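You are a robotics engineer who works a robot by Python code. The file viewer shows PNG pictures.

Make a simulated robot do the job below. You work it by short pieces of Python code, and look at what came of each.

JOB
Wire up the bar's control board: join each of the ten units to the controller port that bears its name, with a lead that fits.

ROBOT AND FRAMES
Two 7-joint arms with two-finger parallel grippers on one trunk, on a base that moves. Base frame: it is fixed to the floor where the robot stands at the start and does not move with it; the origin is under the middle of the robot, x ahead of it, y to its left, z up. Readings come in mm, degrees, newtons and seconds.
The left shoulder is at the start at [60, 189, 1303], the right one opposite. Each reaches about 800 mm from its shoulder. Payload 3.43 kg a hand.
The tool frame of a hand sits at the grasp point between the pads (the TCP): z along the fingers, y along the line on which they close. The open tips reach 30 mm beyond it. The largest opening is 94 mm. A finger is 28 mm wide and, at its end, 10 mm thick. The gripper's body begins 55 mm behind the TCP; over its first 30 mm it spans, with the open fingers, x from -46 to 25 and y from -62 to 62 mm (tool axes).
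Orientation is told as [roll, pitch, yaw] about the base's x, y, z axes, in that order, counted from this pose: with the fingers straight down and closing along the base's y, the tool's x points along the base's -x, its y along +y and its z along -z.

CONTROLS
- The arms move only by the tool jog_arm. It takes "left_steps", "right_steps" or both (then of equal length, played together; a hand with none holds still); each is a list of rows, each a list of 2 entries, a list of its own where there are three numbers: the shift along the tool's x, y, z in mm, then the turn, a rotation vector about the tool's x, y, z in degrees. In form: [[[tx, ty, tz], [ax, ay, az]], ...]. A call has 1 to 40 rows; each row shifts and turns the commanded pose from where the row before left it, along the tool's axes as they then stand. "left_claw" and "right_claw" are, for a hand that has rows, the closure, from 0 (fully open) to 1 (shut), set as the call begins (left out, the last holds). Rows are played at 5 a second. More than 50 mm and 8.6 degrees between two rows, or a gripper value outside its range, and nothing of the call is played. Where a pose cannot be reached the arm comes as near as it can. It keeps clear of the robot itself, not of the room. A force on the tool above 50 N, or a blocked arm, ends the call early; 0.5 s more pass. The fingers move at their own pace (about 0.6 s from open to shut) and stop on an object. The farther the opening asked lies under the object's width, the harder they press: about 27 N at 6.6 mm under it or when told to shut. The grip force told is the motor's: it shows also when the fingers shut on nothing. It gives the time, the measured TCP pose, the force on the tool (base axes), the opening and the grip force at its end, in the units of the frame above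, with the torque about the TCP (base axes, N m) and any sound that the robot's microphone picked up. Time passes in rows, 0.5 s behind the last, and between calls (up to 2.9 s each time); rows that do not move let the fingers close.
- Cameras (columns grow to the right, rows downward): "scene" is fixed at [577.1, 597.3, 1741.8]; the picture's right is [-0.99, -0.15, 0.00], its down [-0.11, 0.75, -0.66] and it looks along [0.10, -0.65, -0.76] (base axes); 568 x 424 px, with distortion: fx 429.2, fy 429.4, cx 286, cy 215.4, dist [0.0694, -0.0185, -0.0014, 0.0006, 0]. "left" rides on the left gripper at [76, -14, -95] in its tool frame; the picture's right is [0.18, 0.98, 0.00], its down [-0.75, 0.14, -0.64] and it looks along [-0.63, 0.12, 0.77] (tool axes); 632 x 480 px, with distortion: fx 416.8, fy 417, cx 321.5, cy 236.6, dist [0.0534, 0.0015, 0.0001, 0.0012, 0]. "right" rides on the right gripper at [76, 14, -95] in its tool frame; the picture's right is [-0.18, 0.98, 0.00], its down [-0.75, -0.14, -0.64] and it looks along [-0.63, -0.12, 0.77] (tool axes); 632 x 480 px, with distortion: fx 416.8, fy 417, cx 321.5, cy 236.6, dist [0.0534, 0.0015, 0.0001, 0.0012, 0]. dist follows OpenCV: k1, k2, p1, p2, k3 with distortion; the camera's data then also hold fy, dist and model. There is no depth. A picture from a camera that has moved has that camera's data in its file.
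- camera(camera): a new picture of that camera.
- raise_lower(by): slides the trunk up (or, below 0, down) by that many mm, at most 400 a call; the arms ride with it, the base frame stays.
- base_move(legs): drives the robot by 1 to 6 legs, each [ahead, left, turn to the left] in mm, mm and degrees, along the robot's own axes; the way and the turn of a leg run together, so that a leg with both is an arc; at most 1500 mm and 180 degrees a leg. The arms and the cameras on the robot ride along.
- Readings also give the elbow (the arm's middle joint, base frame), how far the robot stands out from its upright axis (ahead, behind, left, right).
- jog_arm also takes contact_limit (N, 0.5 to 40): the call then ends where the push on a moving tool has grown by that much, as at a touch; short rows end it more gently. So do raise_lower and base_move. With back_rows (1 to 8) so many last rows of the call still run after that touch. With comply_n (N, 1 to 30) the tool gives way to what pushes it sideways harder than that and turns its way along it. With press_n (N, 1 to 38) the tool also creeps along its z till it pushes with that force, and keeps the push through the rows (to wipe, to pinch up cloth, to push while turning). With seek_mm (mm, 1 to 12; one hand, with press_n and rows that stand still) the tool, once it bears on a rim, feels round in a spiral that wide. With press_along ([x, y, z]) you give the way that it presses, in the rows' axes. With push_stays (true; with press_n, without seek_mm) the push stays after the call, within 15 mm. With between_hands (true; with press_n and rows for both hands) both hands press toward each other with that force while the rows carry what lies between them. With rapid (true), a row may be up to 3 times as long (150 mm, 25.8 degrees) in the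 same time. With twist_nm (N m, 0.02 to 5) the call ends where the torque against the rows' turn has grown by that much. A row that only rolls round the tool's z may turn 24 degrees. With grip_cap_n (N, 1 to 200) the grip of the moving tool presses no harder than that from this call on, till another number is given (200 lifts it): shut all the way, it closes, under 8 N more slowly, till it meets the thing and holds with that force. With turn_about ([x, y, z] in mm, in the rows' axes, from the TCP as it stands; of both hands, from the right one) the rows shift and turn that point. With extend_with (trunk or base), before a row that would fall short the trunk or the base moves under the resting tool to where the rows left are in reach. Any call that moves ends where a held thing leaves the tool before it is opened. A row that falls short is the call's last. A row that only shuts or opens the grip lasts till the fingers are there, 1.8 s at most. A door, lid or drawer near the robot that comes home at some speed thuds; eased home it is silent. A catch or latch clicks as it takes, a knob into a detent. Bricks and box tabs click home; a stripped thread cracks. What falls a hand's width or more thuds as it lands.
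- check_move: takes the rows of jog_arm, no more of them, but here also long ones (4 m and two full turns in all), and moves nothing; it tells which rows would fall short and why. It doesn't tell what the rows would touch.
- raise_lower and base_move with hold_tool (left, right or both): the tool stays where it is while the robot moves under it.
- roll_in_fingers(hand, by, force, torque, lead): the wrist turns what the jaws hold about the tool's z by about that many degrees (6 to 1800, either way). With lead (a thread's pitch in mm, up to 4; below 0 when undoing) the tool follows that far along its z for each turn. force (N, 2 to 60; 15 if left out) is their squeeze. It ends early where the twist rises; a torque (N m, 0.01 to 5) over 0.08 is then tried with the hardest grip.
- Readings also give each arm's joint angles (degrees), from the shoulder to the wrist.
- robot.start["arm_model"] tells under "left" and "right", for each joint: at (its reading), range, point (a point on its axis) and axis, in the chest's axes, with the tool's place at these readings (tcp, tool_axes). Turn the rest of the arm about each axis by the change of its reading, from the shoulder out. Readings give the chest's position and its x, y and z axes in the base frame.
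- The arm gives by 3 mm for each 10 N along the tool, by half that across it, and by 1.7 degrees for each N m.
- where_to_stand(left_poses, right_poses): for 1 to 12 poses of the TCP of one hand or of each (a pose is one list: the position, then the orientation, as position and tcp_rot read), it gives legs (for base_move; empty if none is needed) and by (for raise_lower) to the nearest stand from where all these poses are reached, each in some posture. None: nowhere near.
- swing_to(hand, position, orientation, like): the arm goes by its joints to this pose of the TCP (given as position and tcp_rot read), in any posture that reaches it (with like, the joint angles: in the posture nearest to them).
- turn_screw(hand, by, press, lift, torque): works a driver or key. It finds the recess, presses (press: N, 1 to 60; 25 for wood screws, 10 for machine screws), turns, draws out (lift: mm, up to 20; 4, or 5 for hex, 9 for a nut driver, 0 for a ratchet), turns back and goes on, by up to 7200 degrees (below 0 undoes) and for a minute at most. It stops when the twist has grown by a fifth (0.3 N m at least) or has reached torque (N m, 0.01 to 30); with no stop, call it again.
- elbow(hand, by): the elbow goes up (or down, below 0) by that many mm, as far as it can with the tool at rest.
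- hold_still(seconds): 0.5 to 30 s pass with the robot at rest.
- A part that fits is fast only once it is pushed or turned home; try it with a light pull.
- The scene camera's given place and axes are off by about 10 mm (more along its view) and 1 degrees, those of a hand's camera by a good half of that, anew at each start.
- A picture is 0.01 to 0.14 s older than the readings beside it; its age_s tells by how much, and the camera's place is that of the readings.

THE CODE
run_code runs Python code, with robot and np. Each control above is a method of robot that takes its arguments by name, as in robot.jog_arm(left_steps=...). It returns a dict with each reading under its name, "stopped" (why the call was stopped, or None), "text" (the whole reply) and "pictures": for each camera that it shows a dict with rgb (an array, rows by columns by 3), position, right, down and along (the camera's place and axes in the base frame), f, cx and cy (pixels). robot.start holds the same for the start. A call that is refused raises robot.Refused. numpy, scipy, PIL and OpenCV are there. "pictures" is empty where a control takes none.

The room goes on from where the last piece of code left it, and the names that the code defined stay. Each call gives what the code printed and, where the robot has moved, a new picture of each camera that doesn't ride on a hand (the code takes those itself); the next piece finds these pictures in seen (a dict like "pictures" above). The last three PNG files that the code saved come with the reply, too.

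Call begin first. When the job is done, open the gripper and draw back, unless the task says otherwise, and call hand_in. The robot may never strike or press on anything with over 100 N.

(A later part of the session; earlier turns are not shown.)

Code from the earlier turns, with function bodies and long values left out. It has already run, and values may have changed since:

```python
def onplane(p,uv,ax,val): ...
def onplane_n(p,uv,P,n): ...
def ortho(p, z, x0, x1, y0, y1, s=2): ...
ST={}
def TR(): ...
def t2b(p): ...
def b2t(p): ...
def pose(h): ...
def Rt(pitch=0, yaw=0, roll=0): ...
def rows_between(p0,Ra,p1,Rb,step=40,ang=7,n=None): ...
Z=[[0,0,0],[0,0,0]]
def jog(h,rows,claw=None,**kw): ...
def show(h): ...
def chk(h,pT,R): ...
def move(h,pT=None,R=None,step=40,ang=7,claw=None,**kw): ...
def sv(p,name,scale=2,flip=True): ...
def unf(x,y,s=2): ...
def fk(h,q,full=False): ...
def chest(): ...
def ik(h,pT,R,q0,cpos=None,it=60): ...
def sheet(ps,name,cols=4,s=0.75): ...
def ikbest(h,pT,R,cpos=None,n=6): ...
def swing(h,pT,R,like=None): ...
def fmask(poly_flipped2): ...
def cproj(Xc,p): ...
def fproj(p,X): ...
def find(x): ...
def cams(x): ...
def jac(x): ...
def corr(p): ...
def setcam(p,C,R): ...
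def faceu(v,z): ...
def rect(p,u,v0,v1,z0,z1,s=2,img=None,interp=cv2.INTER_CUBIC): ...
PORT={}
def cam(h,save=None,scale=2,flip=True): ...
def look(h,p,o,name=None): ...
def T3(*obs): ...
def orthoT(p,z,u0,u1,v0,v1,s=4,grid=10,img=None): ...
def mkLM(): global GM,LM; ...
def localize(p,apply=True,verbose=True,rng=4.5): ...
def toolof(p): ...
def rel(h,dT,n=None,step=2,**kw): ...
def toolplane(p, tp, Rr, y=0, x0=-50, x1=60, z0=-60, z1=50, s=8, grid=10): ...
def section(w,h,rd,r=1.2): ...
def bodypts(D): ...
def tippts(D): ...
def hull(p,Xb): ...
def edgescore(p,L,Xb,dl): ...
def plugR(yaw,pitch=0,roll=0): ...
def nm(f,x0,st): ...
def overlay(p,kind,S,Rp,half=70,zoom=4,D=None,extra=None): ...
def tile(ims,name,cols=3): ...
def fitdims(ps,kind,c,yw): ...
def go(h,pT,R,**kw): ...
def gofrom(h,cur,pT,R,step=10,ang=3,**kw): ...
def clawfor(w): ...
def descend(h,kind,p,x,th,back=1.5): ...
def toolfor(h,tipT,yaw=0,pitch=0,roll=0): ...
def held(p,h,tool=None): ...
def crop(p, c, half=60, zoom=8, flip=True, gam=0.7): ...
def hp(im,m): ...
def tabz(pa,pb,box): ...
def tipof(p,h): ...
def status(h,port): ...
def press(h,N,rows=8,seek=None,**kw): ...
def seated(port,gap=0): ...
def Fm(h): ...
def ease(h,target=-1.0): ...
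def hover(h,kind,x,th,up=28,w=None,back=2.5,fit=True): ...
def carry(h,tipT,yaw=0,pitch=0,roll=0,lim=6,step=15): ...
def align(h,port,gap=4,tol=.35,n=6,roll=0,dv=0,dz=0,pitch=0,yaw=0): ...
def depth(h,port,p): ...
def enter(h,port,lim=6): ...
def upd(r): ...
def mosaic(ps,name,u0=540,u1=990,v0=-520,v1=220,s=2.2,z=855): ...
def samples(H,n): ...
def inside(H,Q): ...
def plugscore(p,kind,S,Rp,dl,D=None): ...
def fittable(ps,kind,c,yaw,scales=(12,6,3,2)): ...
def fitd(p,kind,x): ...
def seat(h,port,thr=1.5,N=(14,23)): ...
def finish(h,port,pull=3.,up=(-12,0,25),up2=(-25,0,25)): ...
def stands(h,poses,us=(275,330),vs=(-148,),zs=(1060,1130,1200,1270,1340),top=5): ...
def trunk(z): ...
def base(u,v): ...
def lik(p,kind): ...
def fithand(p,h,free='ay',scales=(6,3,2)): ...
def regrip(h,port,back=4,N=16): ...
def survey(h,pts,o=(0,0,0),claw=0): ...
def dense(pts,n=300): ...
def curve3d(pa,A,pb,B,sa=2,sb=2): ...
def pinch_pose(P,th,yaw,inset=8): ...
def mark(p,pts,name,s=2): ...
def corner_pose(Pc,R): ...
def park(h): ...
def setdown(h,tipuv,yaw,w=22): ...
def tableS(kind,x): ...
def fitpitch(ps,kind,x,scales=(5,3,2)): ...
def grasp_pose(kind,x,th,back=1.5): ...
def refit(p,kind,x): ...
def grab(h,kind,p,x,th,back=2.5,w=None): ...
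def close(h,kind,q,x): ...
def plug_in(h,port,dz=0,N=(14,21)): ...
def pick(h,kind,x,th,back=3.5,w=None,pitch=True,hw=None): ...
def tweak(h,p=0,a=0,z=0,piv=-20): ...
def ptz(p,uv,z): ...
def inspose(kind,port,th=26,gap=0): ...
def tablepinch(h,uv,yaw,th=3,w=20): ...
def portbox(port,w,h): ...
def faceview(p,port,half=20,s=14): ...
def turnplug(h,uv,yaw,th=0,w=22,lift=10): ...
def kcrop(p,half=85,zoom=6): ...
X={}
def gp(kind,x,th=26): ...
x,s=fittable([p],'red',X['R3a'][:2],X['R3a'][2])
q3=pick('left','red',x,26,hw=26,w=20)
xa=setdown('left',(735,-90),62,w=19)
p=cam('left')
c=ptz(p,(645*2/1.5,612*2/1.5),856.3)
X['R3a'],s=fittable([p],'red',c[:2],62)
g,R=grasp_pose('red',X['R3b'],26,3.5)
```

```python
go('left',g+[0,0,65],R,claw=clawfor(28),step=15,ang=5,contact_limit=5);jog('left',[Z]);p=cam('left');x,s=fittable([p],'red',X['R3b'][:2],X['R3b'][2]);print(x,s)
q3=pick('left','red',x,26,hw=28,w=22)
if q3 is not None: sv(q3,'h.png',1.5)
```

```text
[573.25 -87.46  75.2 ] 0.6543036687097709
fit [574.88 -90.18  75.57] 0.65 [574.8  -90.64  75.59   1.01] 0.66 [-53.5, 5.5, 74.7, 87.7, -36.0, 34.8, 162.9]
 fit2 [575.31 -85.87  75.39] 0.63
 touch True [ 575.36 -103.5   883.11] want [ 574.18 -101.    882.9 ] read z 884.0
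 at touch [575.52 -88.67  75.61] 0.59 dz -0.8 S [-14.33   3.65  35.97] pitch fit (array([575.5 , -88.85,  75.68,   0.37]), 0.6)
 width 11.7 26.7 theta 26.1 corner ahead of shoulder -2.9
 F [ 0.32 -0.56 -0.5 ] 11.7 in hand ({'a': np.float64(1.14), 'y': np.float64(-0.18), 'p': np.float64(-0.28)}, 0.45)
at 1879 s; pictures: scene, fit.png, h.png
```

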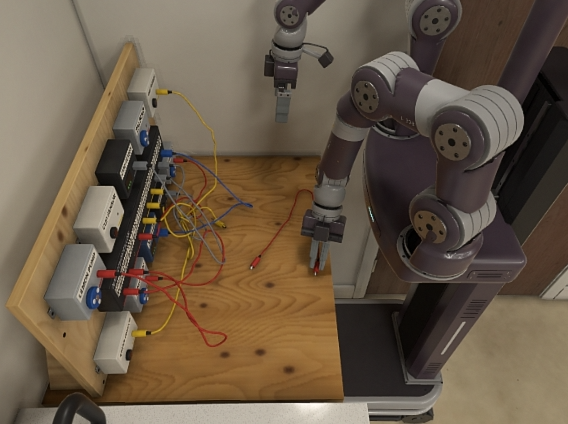

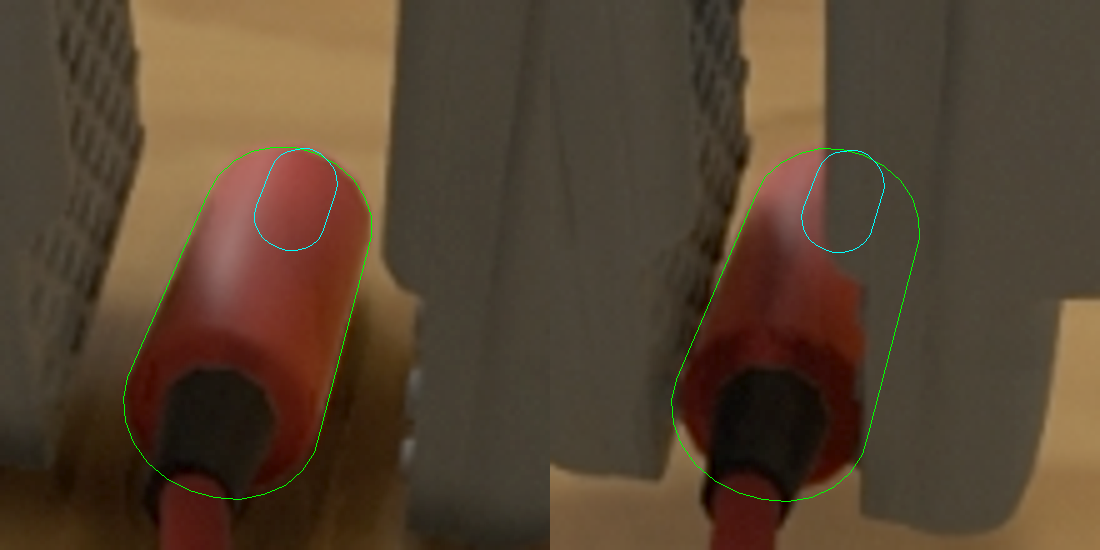

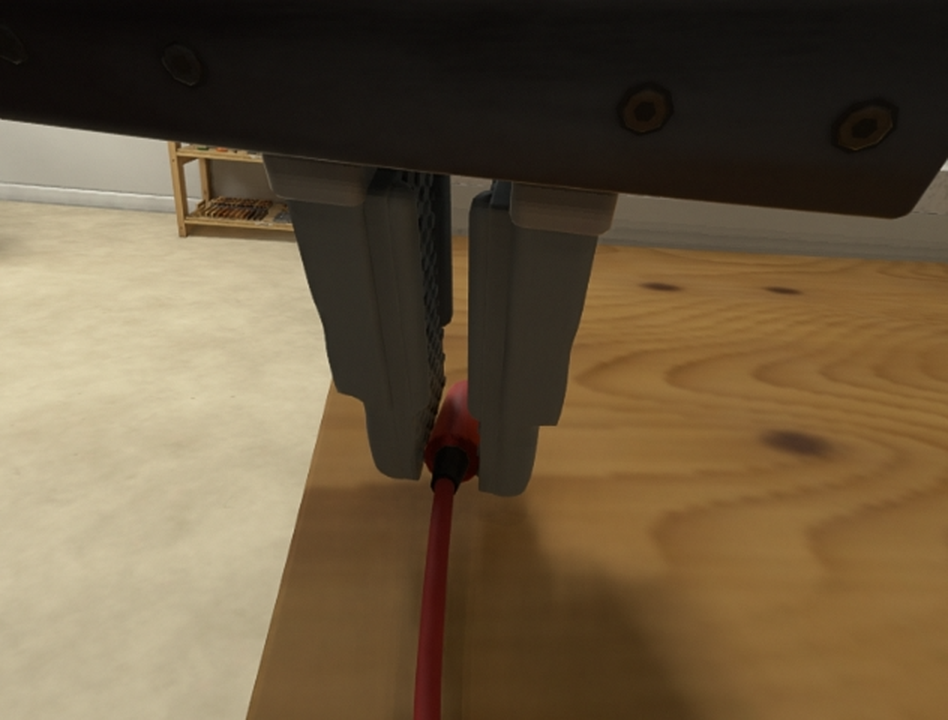

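```python
tweak('left',a=.5)
carry('left',[640,-80,940],62,-8,lim=3)
carry('left',[760,-50,1030],30,-14,lim=3)
carry('left',[860,-40,1060],5,-12,lim=3)
p=cam('left');sv(p,'h.png',1.5)
```

```text
carried F [ 0.53  0.12 -0.1 ] w 11.7 j [-42.0, -2.3, 64.4, 95.9, -35.3, 31.3, 136.0]
 carried F [1.13 0.12 0.1 ] w 11.7 j [-20.3, 0.8, 41.3, 99.5, -18.7, 32.0, 66.3]
 carried F [ 0.54  0.22 -0.5 ] w 11.7 j [-10.2, 12.9, 31.8, 86.5, -5.9, 35.6, 19.6]
at 1894 s; pictures: scene, h.png
```

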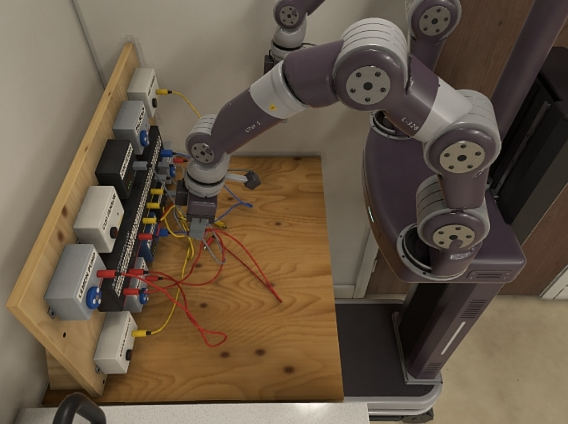

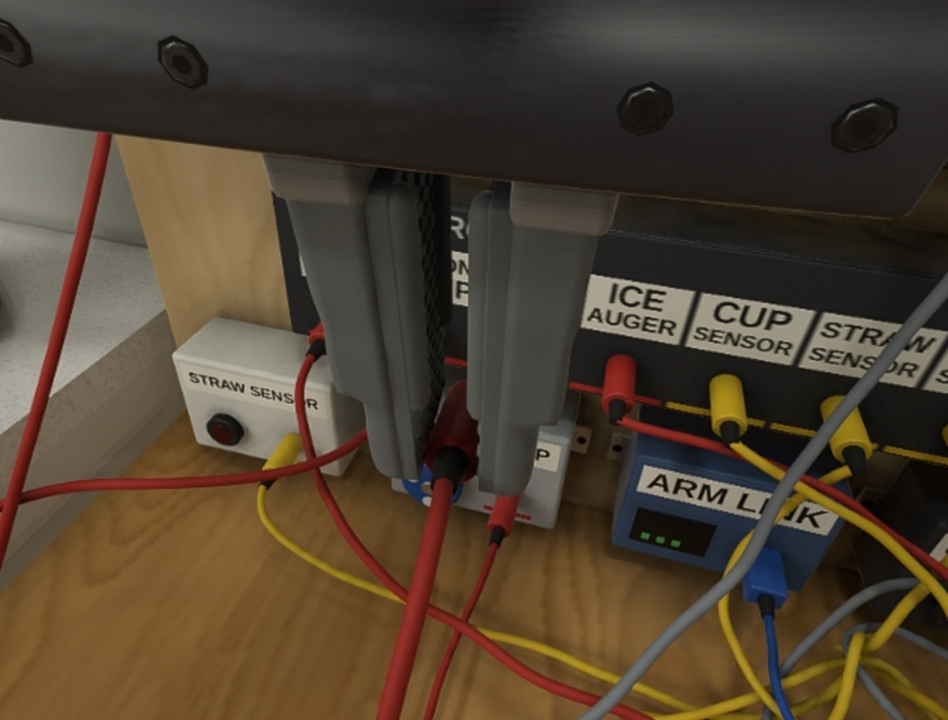

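```python
go('right',[700,-290,1060],Rt(5,30));jog('right',[Z]);p=cam('right');sv(p,'h.png',2);mosaic([p],'o.png',620,950,-330,80,2.6)
```

```text
at 1897 s; pictures: scene, h.png, o.png
```

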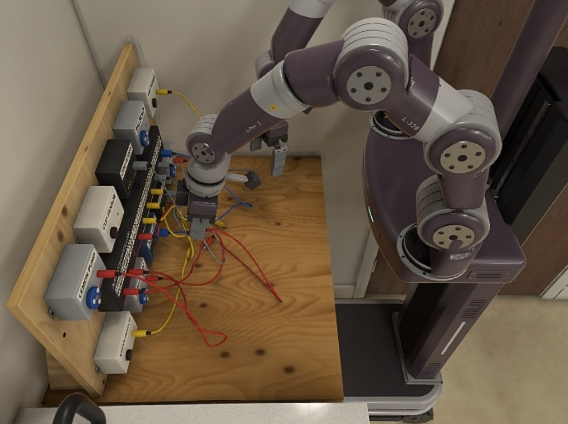

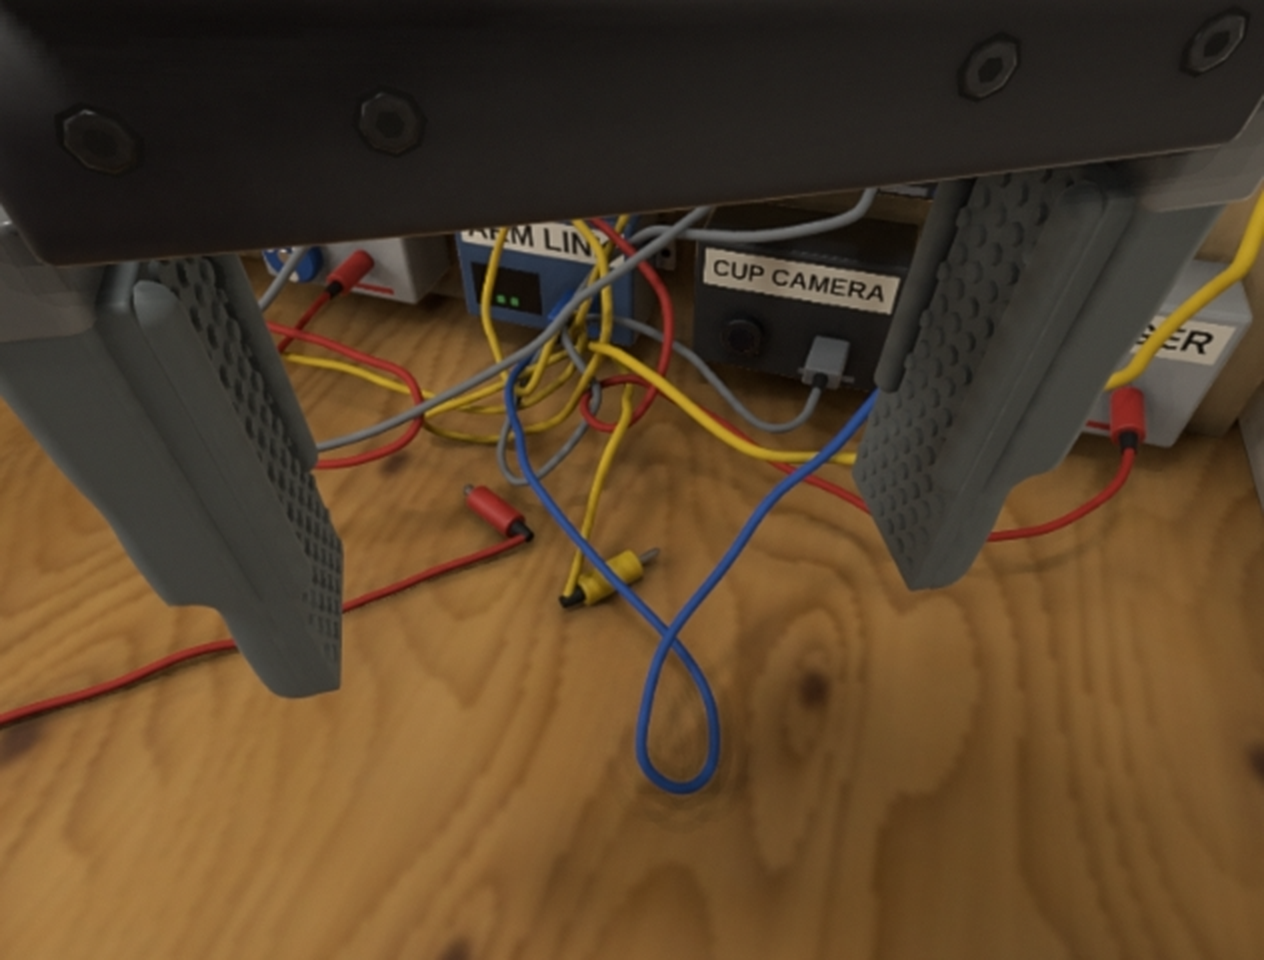

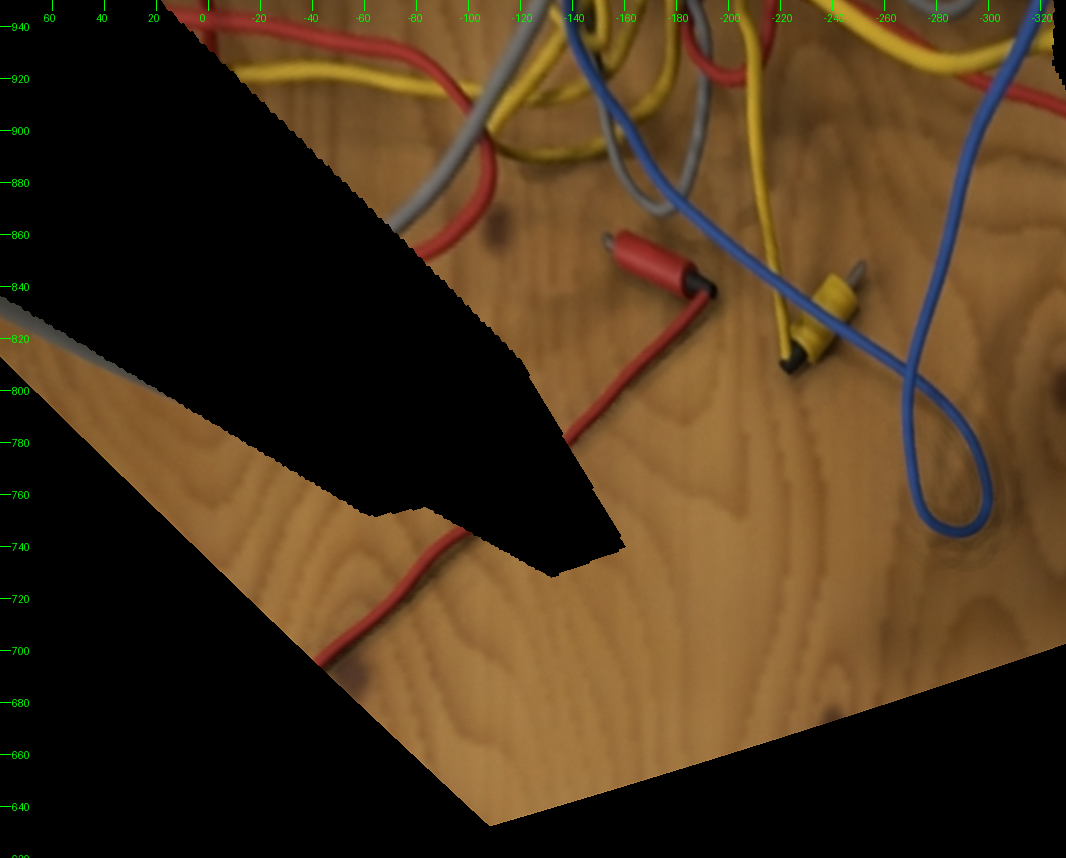

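```python
go('right',[680,-330,1090],Rt(5,20));trunk(1160)
carry('left',[945,-39,1018],0,0,lim=3,step=10)
carry('left',PORT['c_tea']-[16,0,0],lim=4);p=align('left','c_tea',tol=.45)
tile([overlay(q3,'red',*held(q3,'left'),half=45,zoom=7),overlay(p,'red',*held(p,'left'),half=45,zoom=7)],'fit.png');sv(p,'h.png',1.5);print(fithand(p,'left','ayp')[1:])
```

```text
carried F [-0.24 -0.27 -1.  ] w 11.7 j [-8.3, 21.1, 31.6, 78.2, -9.1, 23.3, 16.0]
 carried F [-1.   -0.55 -0.5 ] w 11.7 j [-8.2, 25.1, 31.6, 75.3, -9.4, 22.2, 16.2]
 tip err [-10.4   -1.57   1.34] ypr [-0.14  0.08 -0.11] n 82
 tip err [-1.18 -0.17 -0.7 ] ypr [ 0.3  -0.1   0.46] n 82
 tip err [ 0.54 -0.03 -0.42] ypr [ 0.33 -0.11  0.41] n 84
({'a': np.float64(0.09), 'y': np.float64(-0.07), 'p': np.float64(0.04)}, 0.4)
at 1907 s; pictures: scene, fit.png, h.png
```

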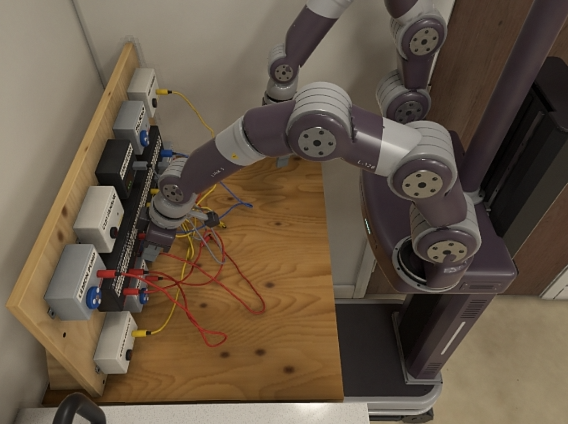

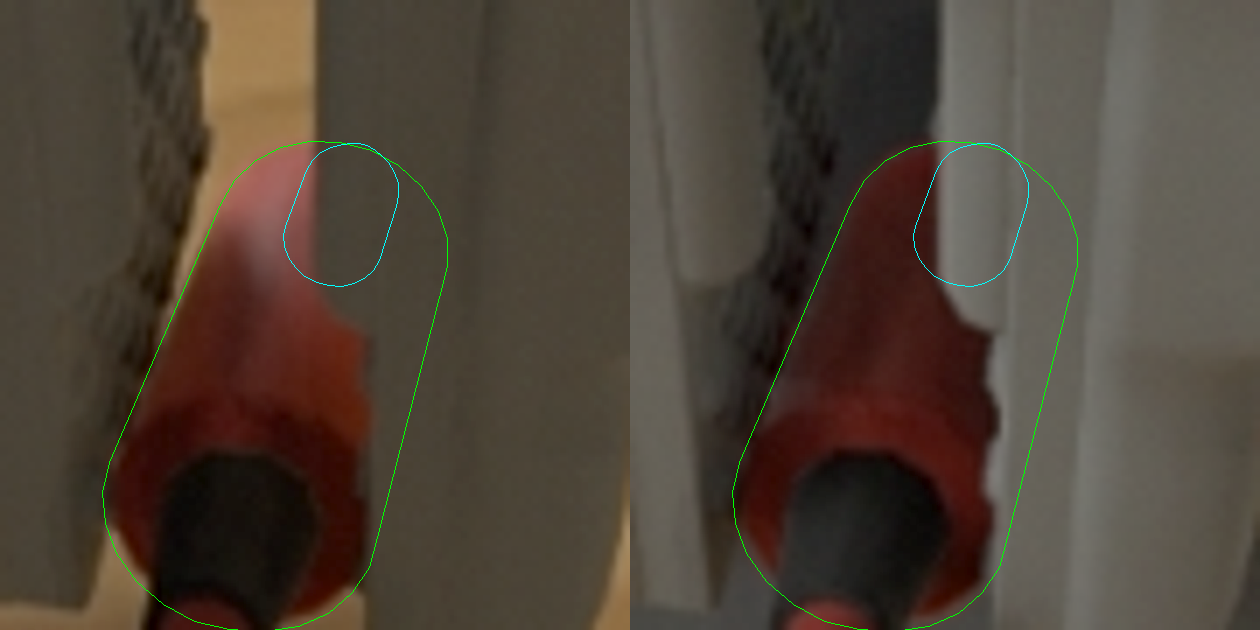

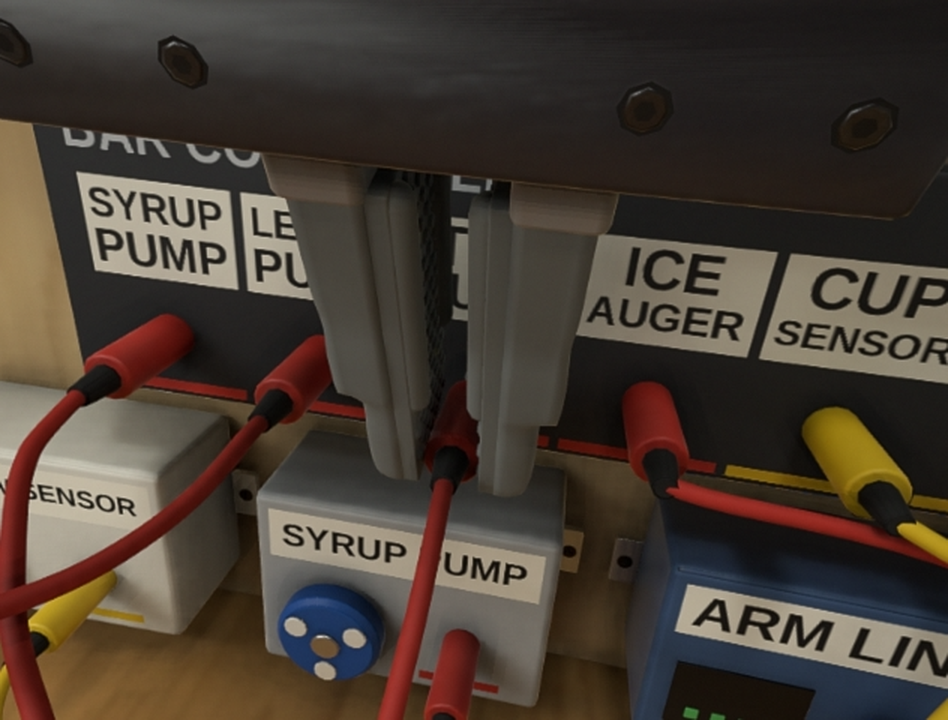

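```python
ok=seat('left','c_tea',N=(14,21));print(ok)
if ok: p=finish('left','c_tea')
```

```text
tip-port [ 3.32 -0.38  0.68] ypr [ 0.37 -0.12  0.42] n 87 F [-1.08  0.88 -0.4 ] w 11.7
  [sound] 1912.2 heard: snap
 press 14 ['heard: snap']
 tip-port [ 8.75 -0.31  0.54] ypr [ 0.33 -0.53  0.51] n 83 F [-8.22  0.49  1.3 ] w 11.7
 press 21 []
 tip-port [ 9.38 -0.08  0.02] ypr [ 0.31 -1.35  0.56] n 84 F [-19.58   0.37   2.1 ] w 11.7
 torque [-0.06, 0.44, 0.01]
True
 tip-port [ 9.42 -0.06 -0.11] ypr [ 0.23 -0.28  0.38] n 83 F [ 0.23  0.17 -3.5 ] w 11.7
 tip-port [ 9.37 -0.06 -0.04] ypr [0.26 0.14 0.32] n 83 F [ 3.01 -0.17 -2.6 ] w 11.7
 tip-port [ 9.38 -0.05 -0.1 ] ypr [ 0.3  -0.34  0.41] n 84 F [-6.25  0.79  0.7 ] w 11.7
at 1927 s; pictures: scene, seat.png, h.png, fit.png
```

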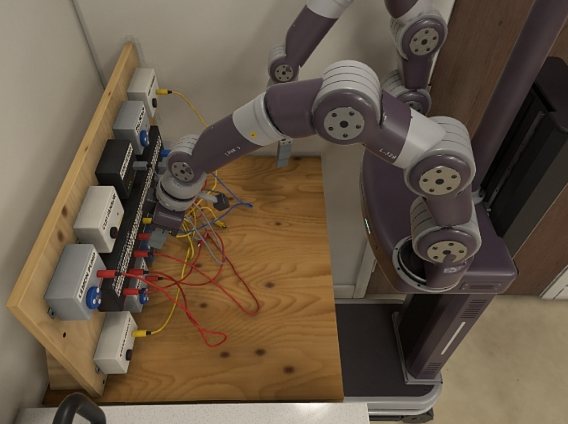

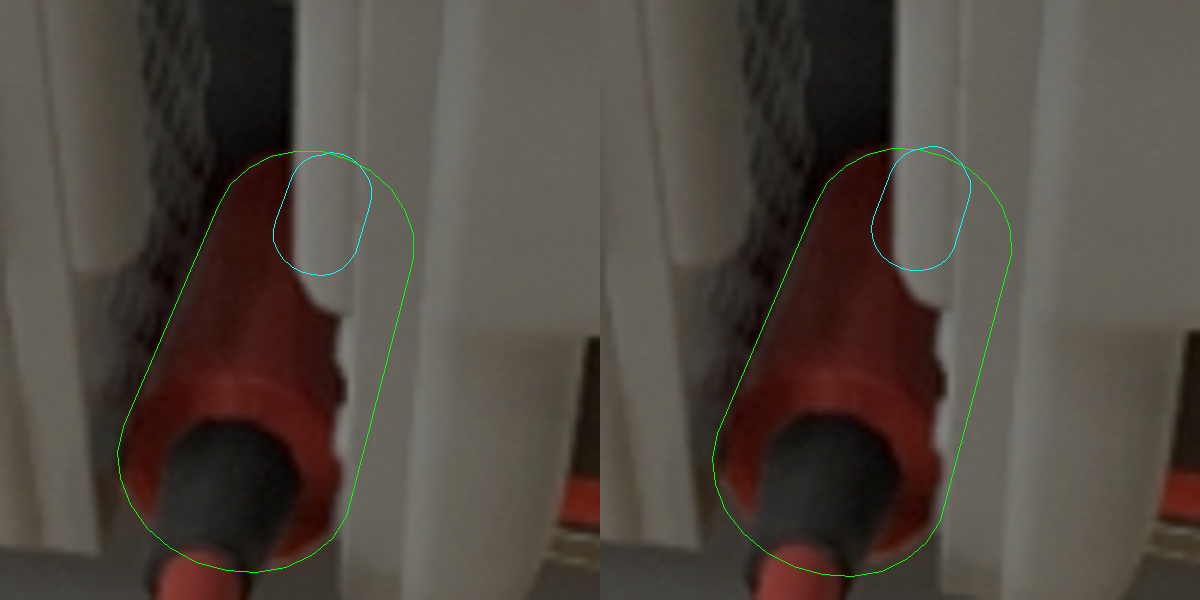

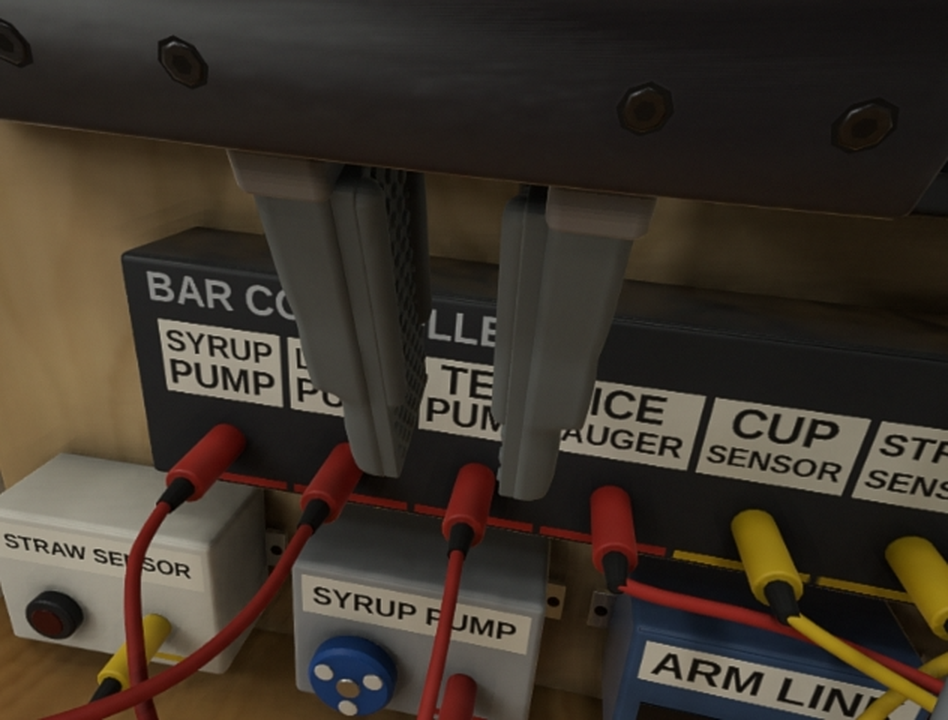

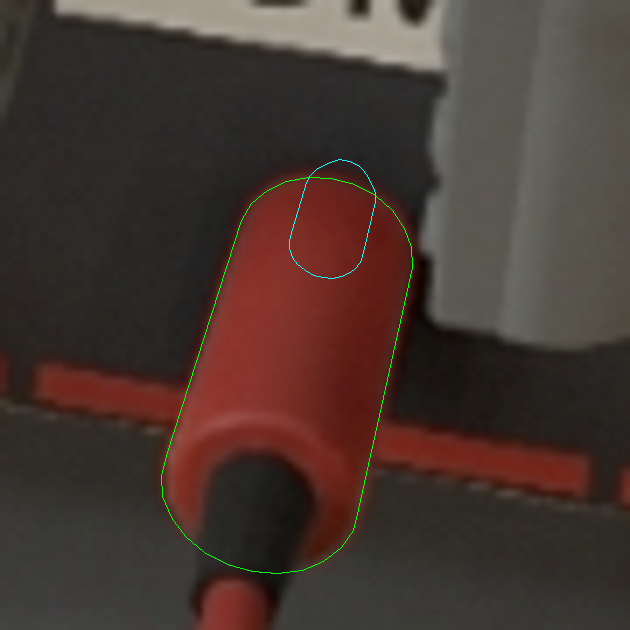

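```python
go('left',[790,-40,1090],Rt(15),step=25);go('right',[660,-385,1080],Rt(5))
pl=survey('left',[[740,-40,1040],[750,-150,1020]],(2,0,0))
for p in pl: localize(p,verbose=False)
sv(pl[0],'a.png',2);sv(pl[1],'b.png',2);mosaic(pl,'o.png',640,960,-330,120,2.8)
```

```text
at 1933 s; pictures: scene, a.png, b.png, o.png
```

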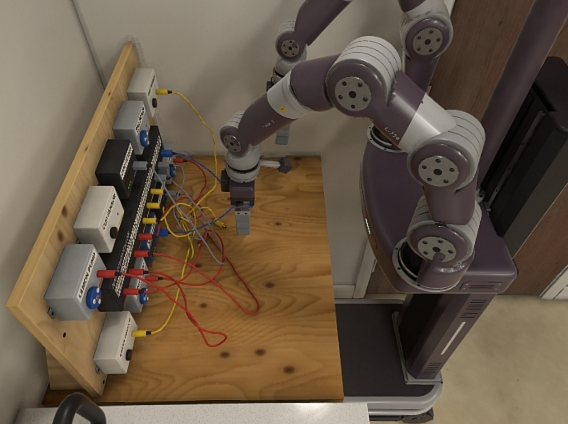

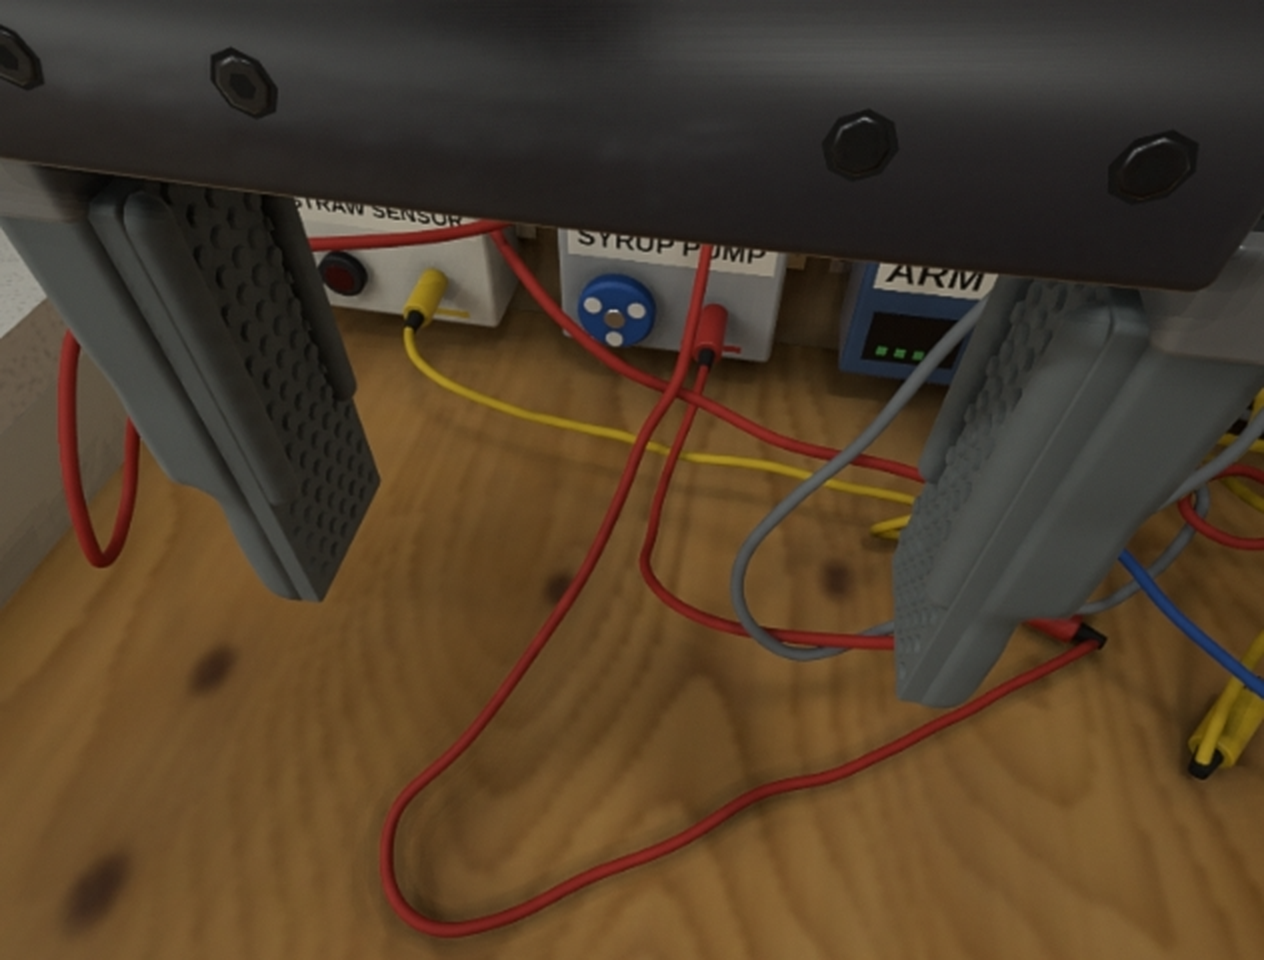

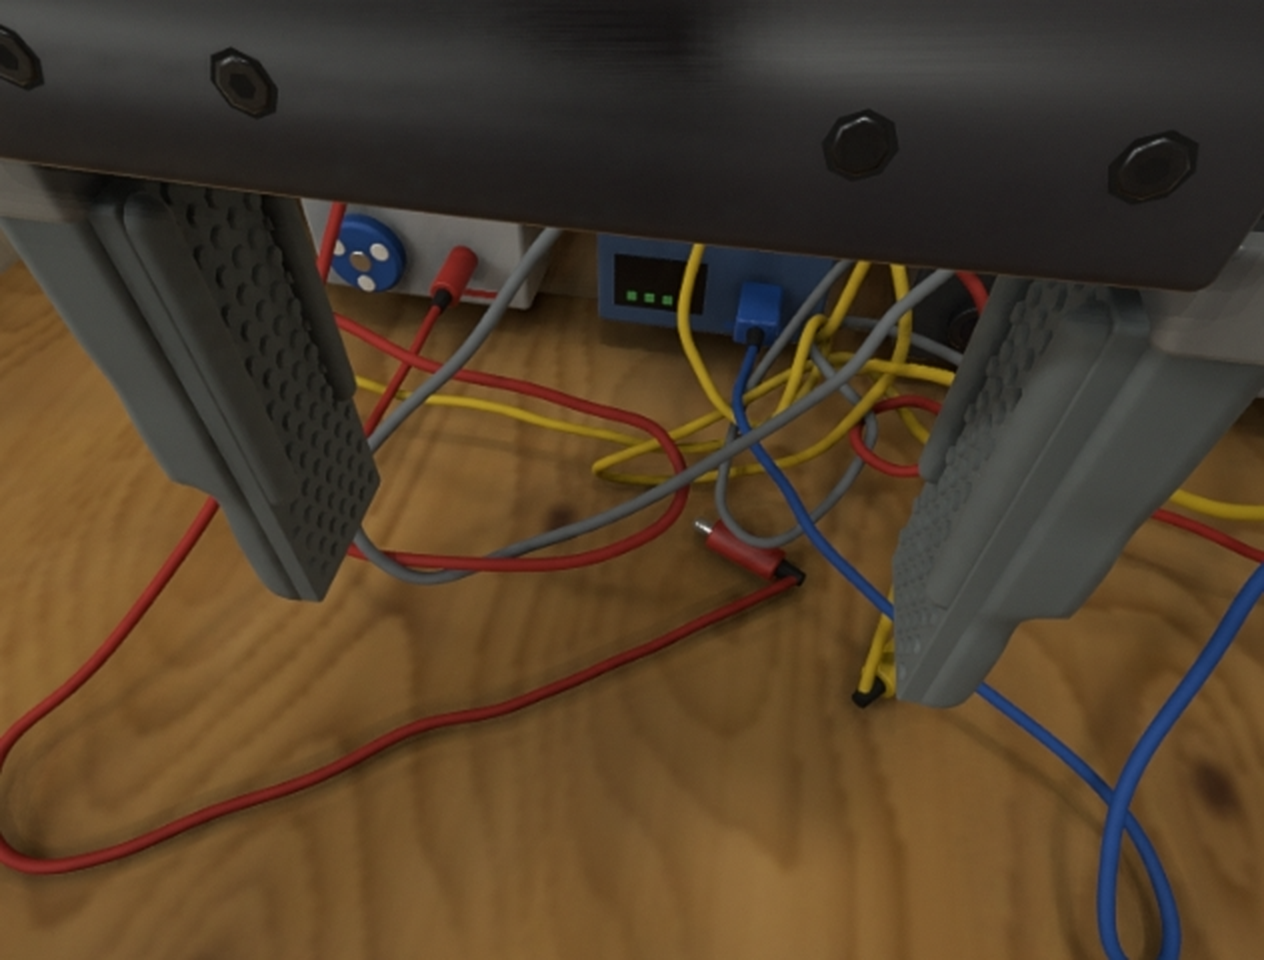

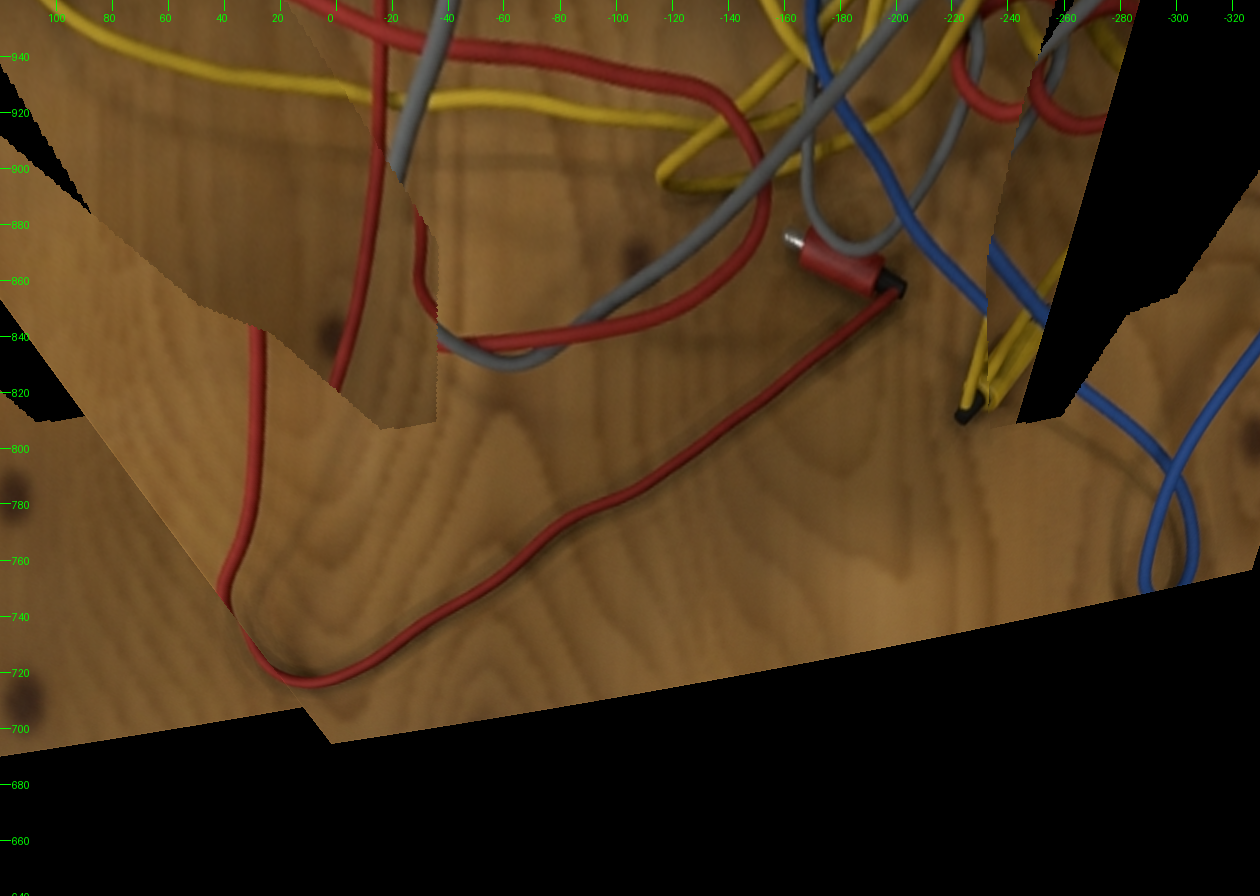

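```python
print(T3((pl[0],(835,645)),(pl[1],(500,562))),T3((pl[0],(805,658)),(pl[1],(435,578))))
go('left',[760,-215,1000],Rt(8,12),claw=0);jog('left',[Z]);p3=cam('left');localize(p3);sv(p3,'h.png',2)
```

```text
(array([ 815.96, -100.41,  888.9 ]), np.float64(4.0)) (array([797.1 , -88.07, 905.57]), np.float64(1.8))
loc n 12 d [ 0.86 -0.64 -0.78  0.03 -0.05  0.01] res 0.07
at 1934 s; pictures: scene, h.png
```

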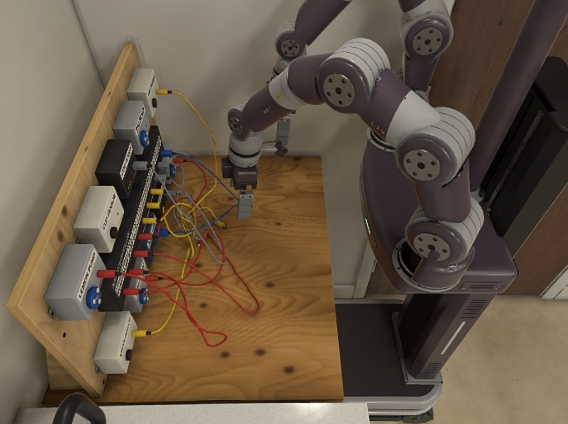

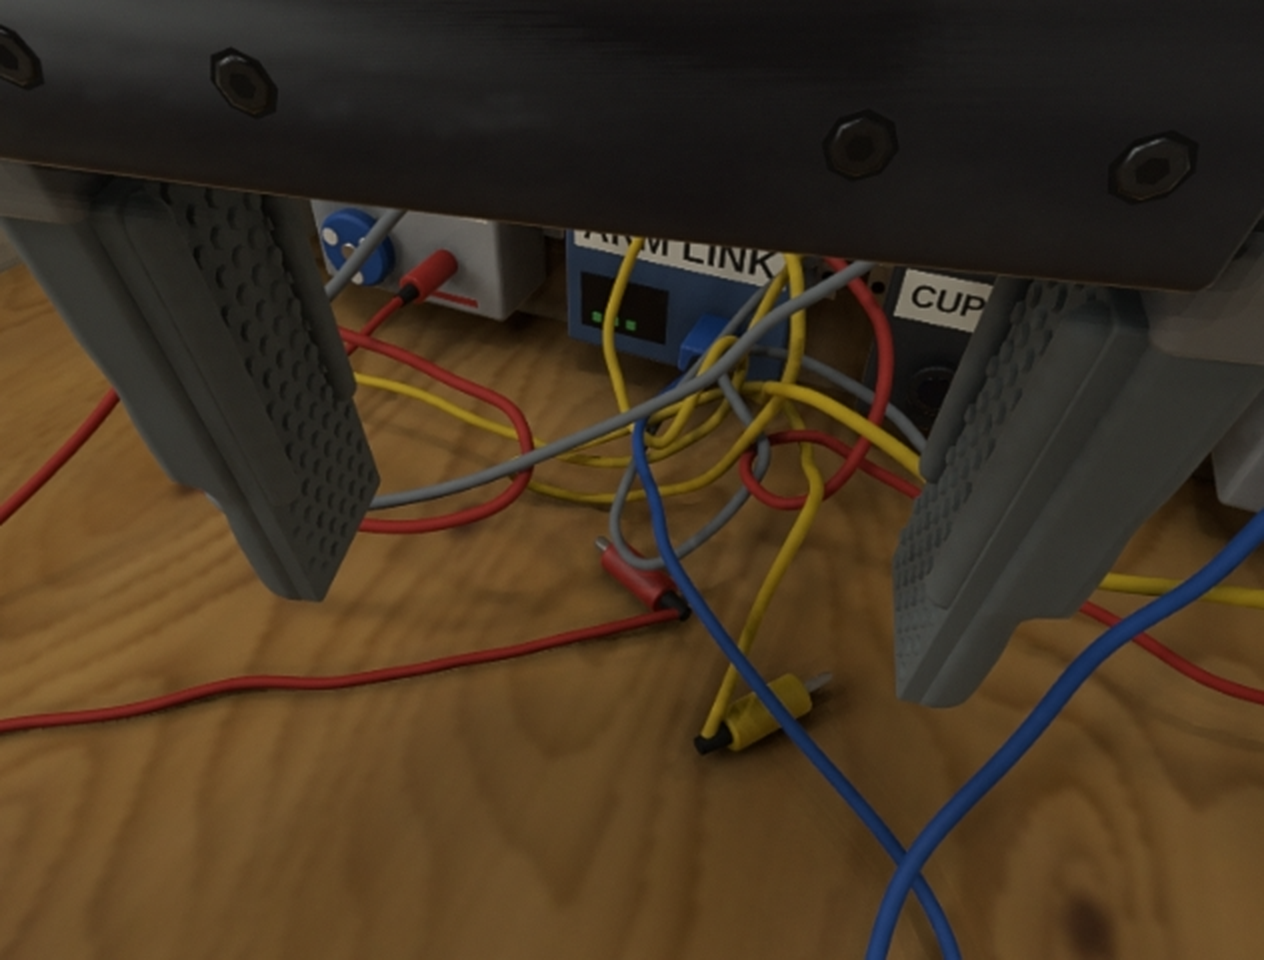

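```python
go('left',[720,-70,1000],Rt(4,-45),claw=clawfor(24))
q=tablepinch('left',(745,-46),-55,3,24)
```

```text
touch True [738.38 -46.86 880.64] [741.89 -46.26 880.49] [-9.8, 24.9, 44.3, 91.3, 6.5, 17.4, -51.0]
at 1944 s; pictures: scene, a.png, h.png
```

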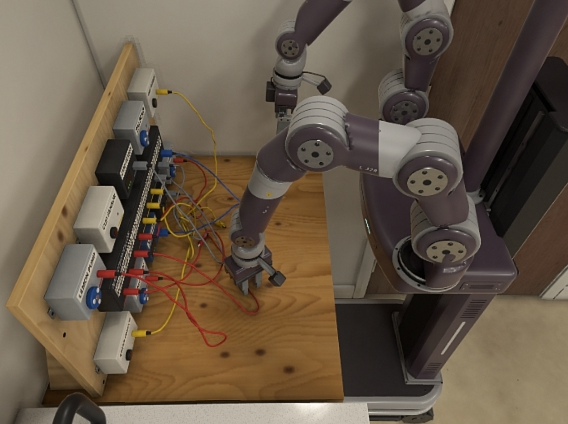

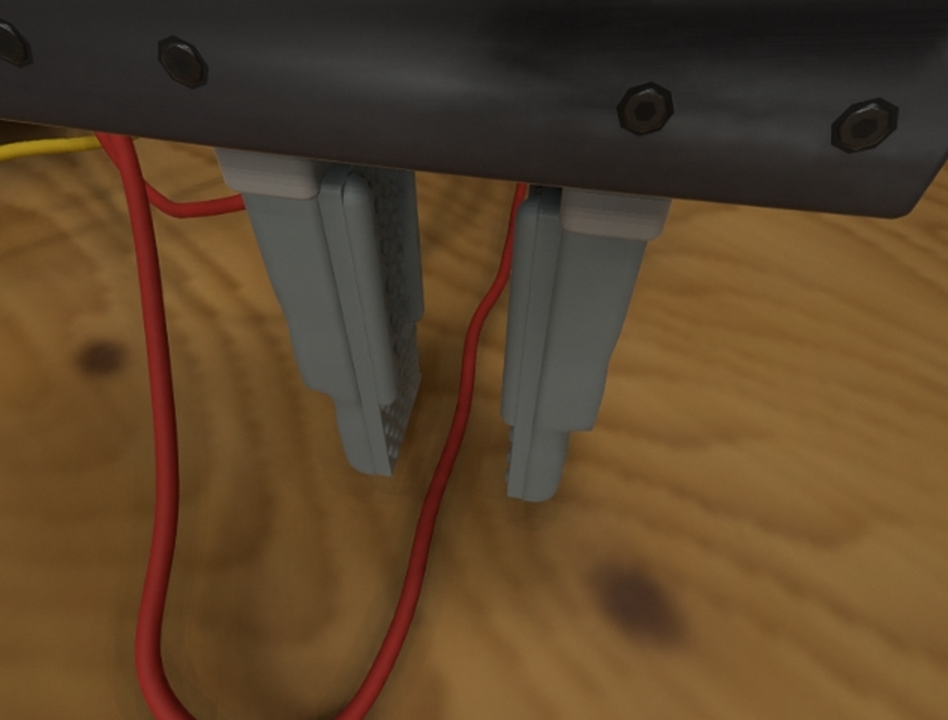

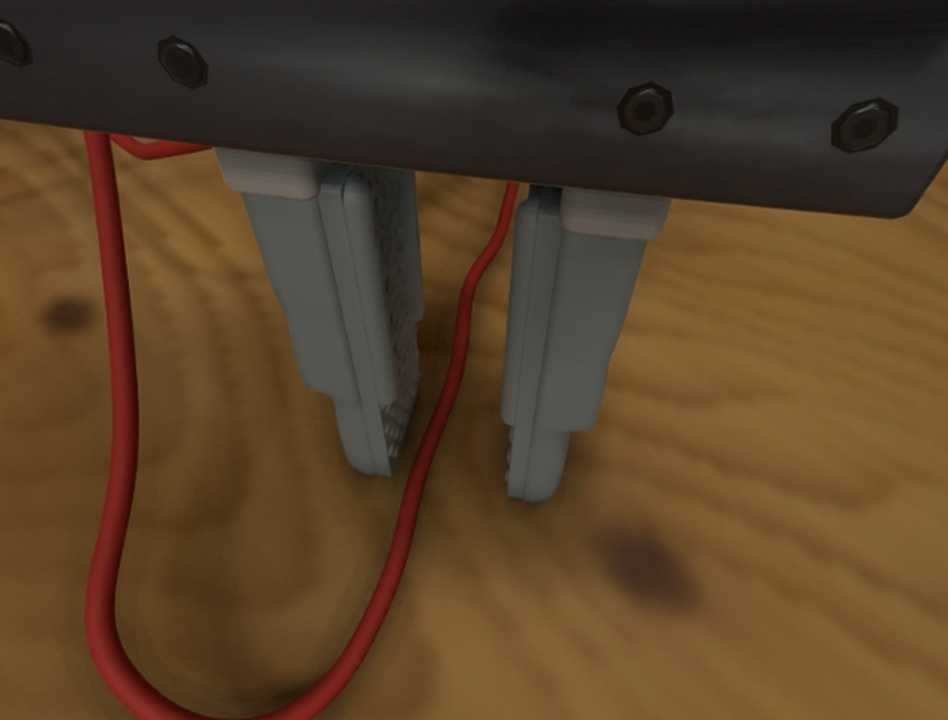

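```python
jog('left',[Z]*4,claw=1);print('w',ST['left_width'])
if ST['left_width']>2:
    rel('left',[0,0,4],step=2)
    go('left',[682,25,886],Rt(3,-58),step=6,ang=3,contact_limit=3);s1=robot.camera(camera='scene')
    go('left',[685,15,886],Rt(3,-80),step=4,ang=2,contact_limit=3)
    go('right',[690,-250,1050],Rt(0,30));jog('right',[Z]);p=cam('right');sv(p,'h.png',2)
```

```text
w 3.2
at 1955 s; pictures: scene, h.png
```

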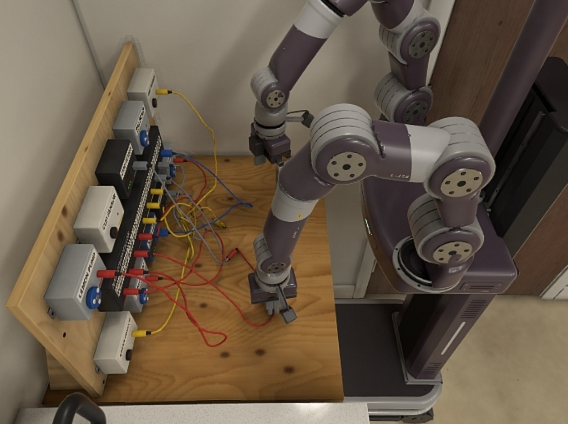

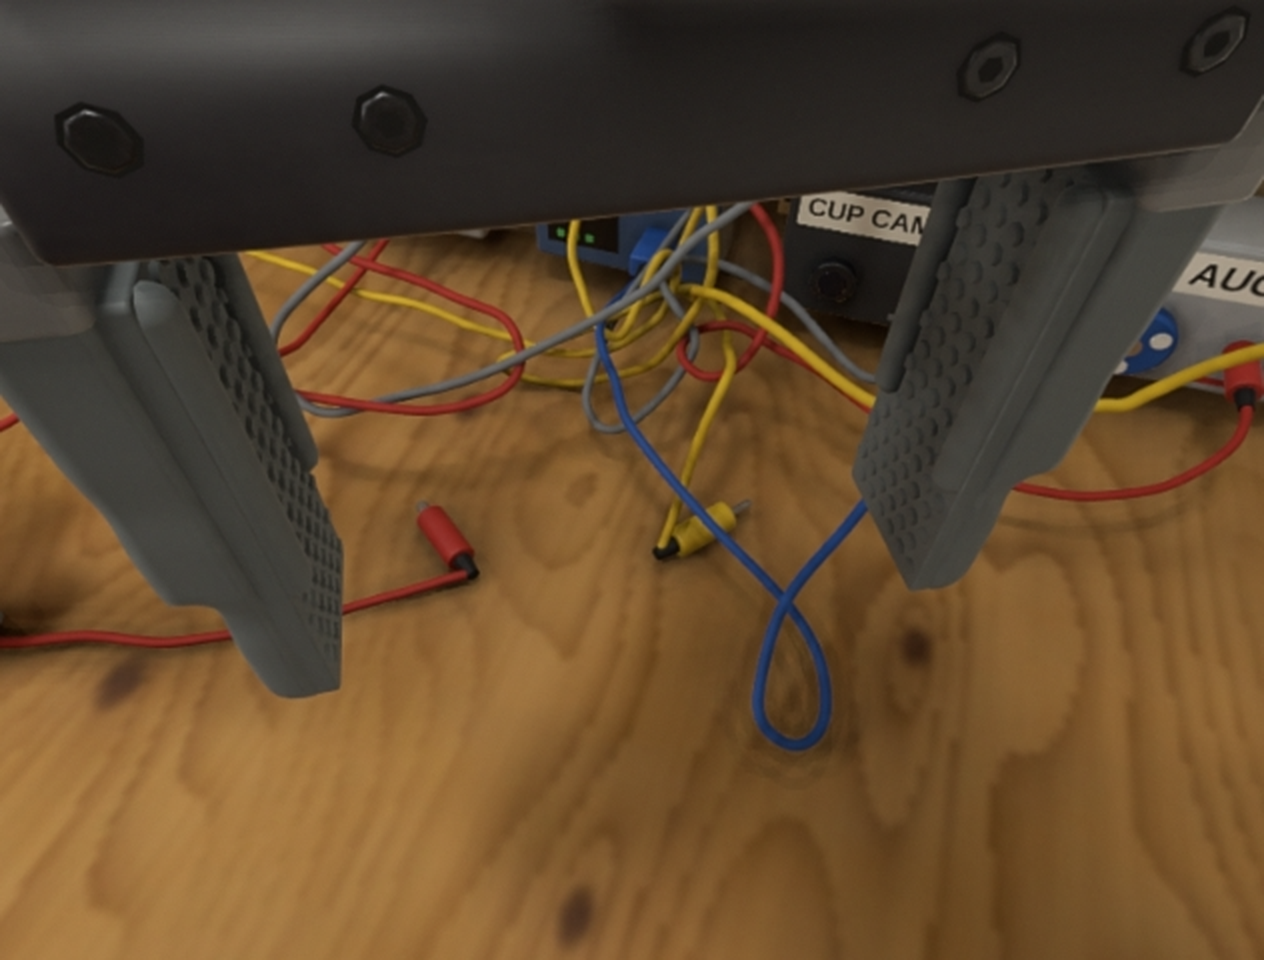

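```python
go('left',[650,5,886],Rt(3,-76),step=4,ang=2,contact_limit=3)
rel('left',[0,0,-3],step=1.5,contact_limit=3)
jog('left',[Z]*4,claw=clawfor(13));rel('left',[0,0,40],step=8)
go('left',[660,60,1040],Rt(3,-30));go('left',[640,170,1110],Rt(5,20),claw=0)
go('right',[710,-165,1000],Rt(5,40));jog('right',[Z]);p=cam('right');sv(p,'h.png',2);mosaic([p],'o.png',640,900,-300,60,2.8)
```

```text
at 1967 s; pictures: scene, h.png, o.png
```

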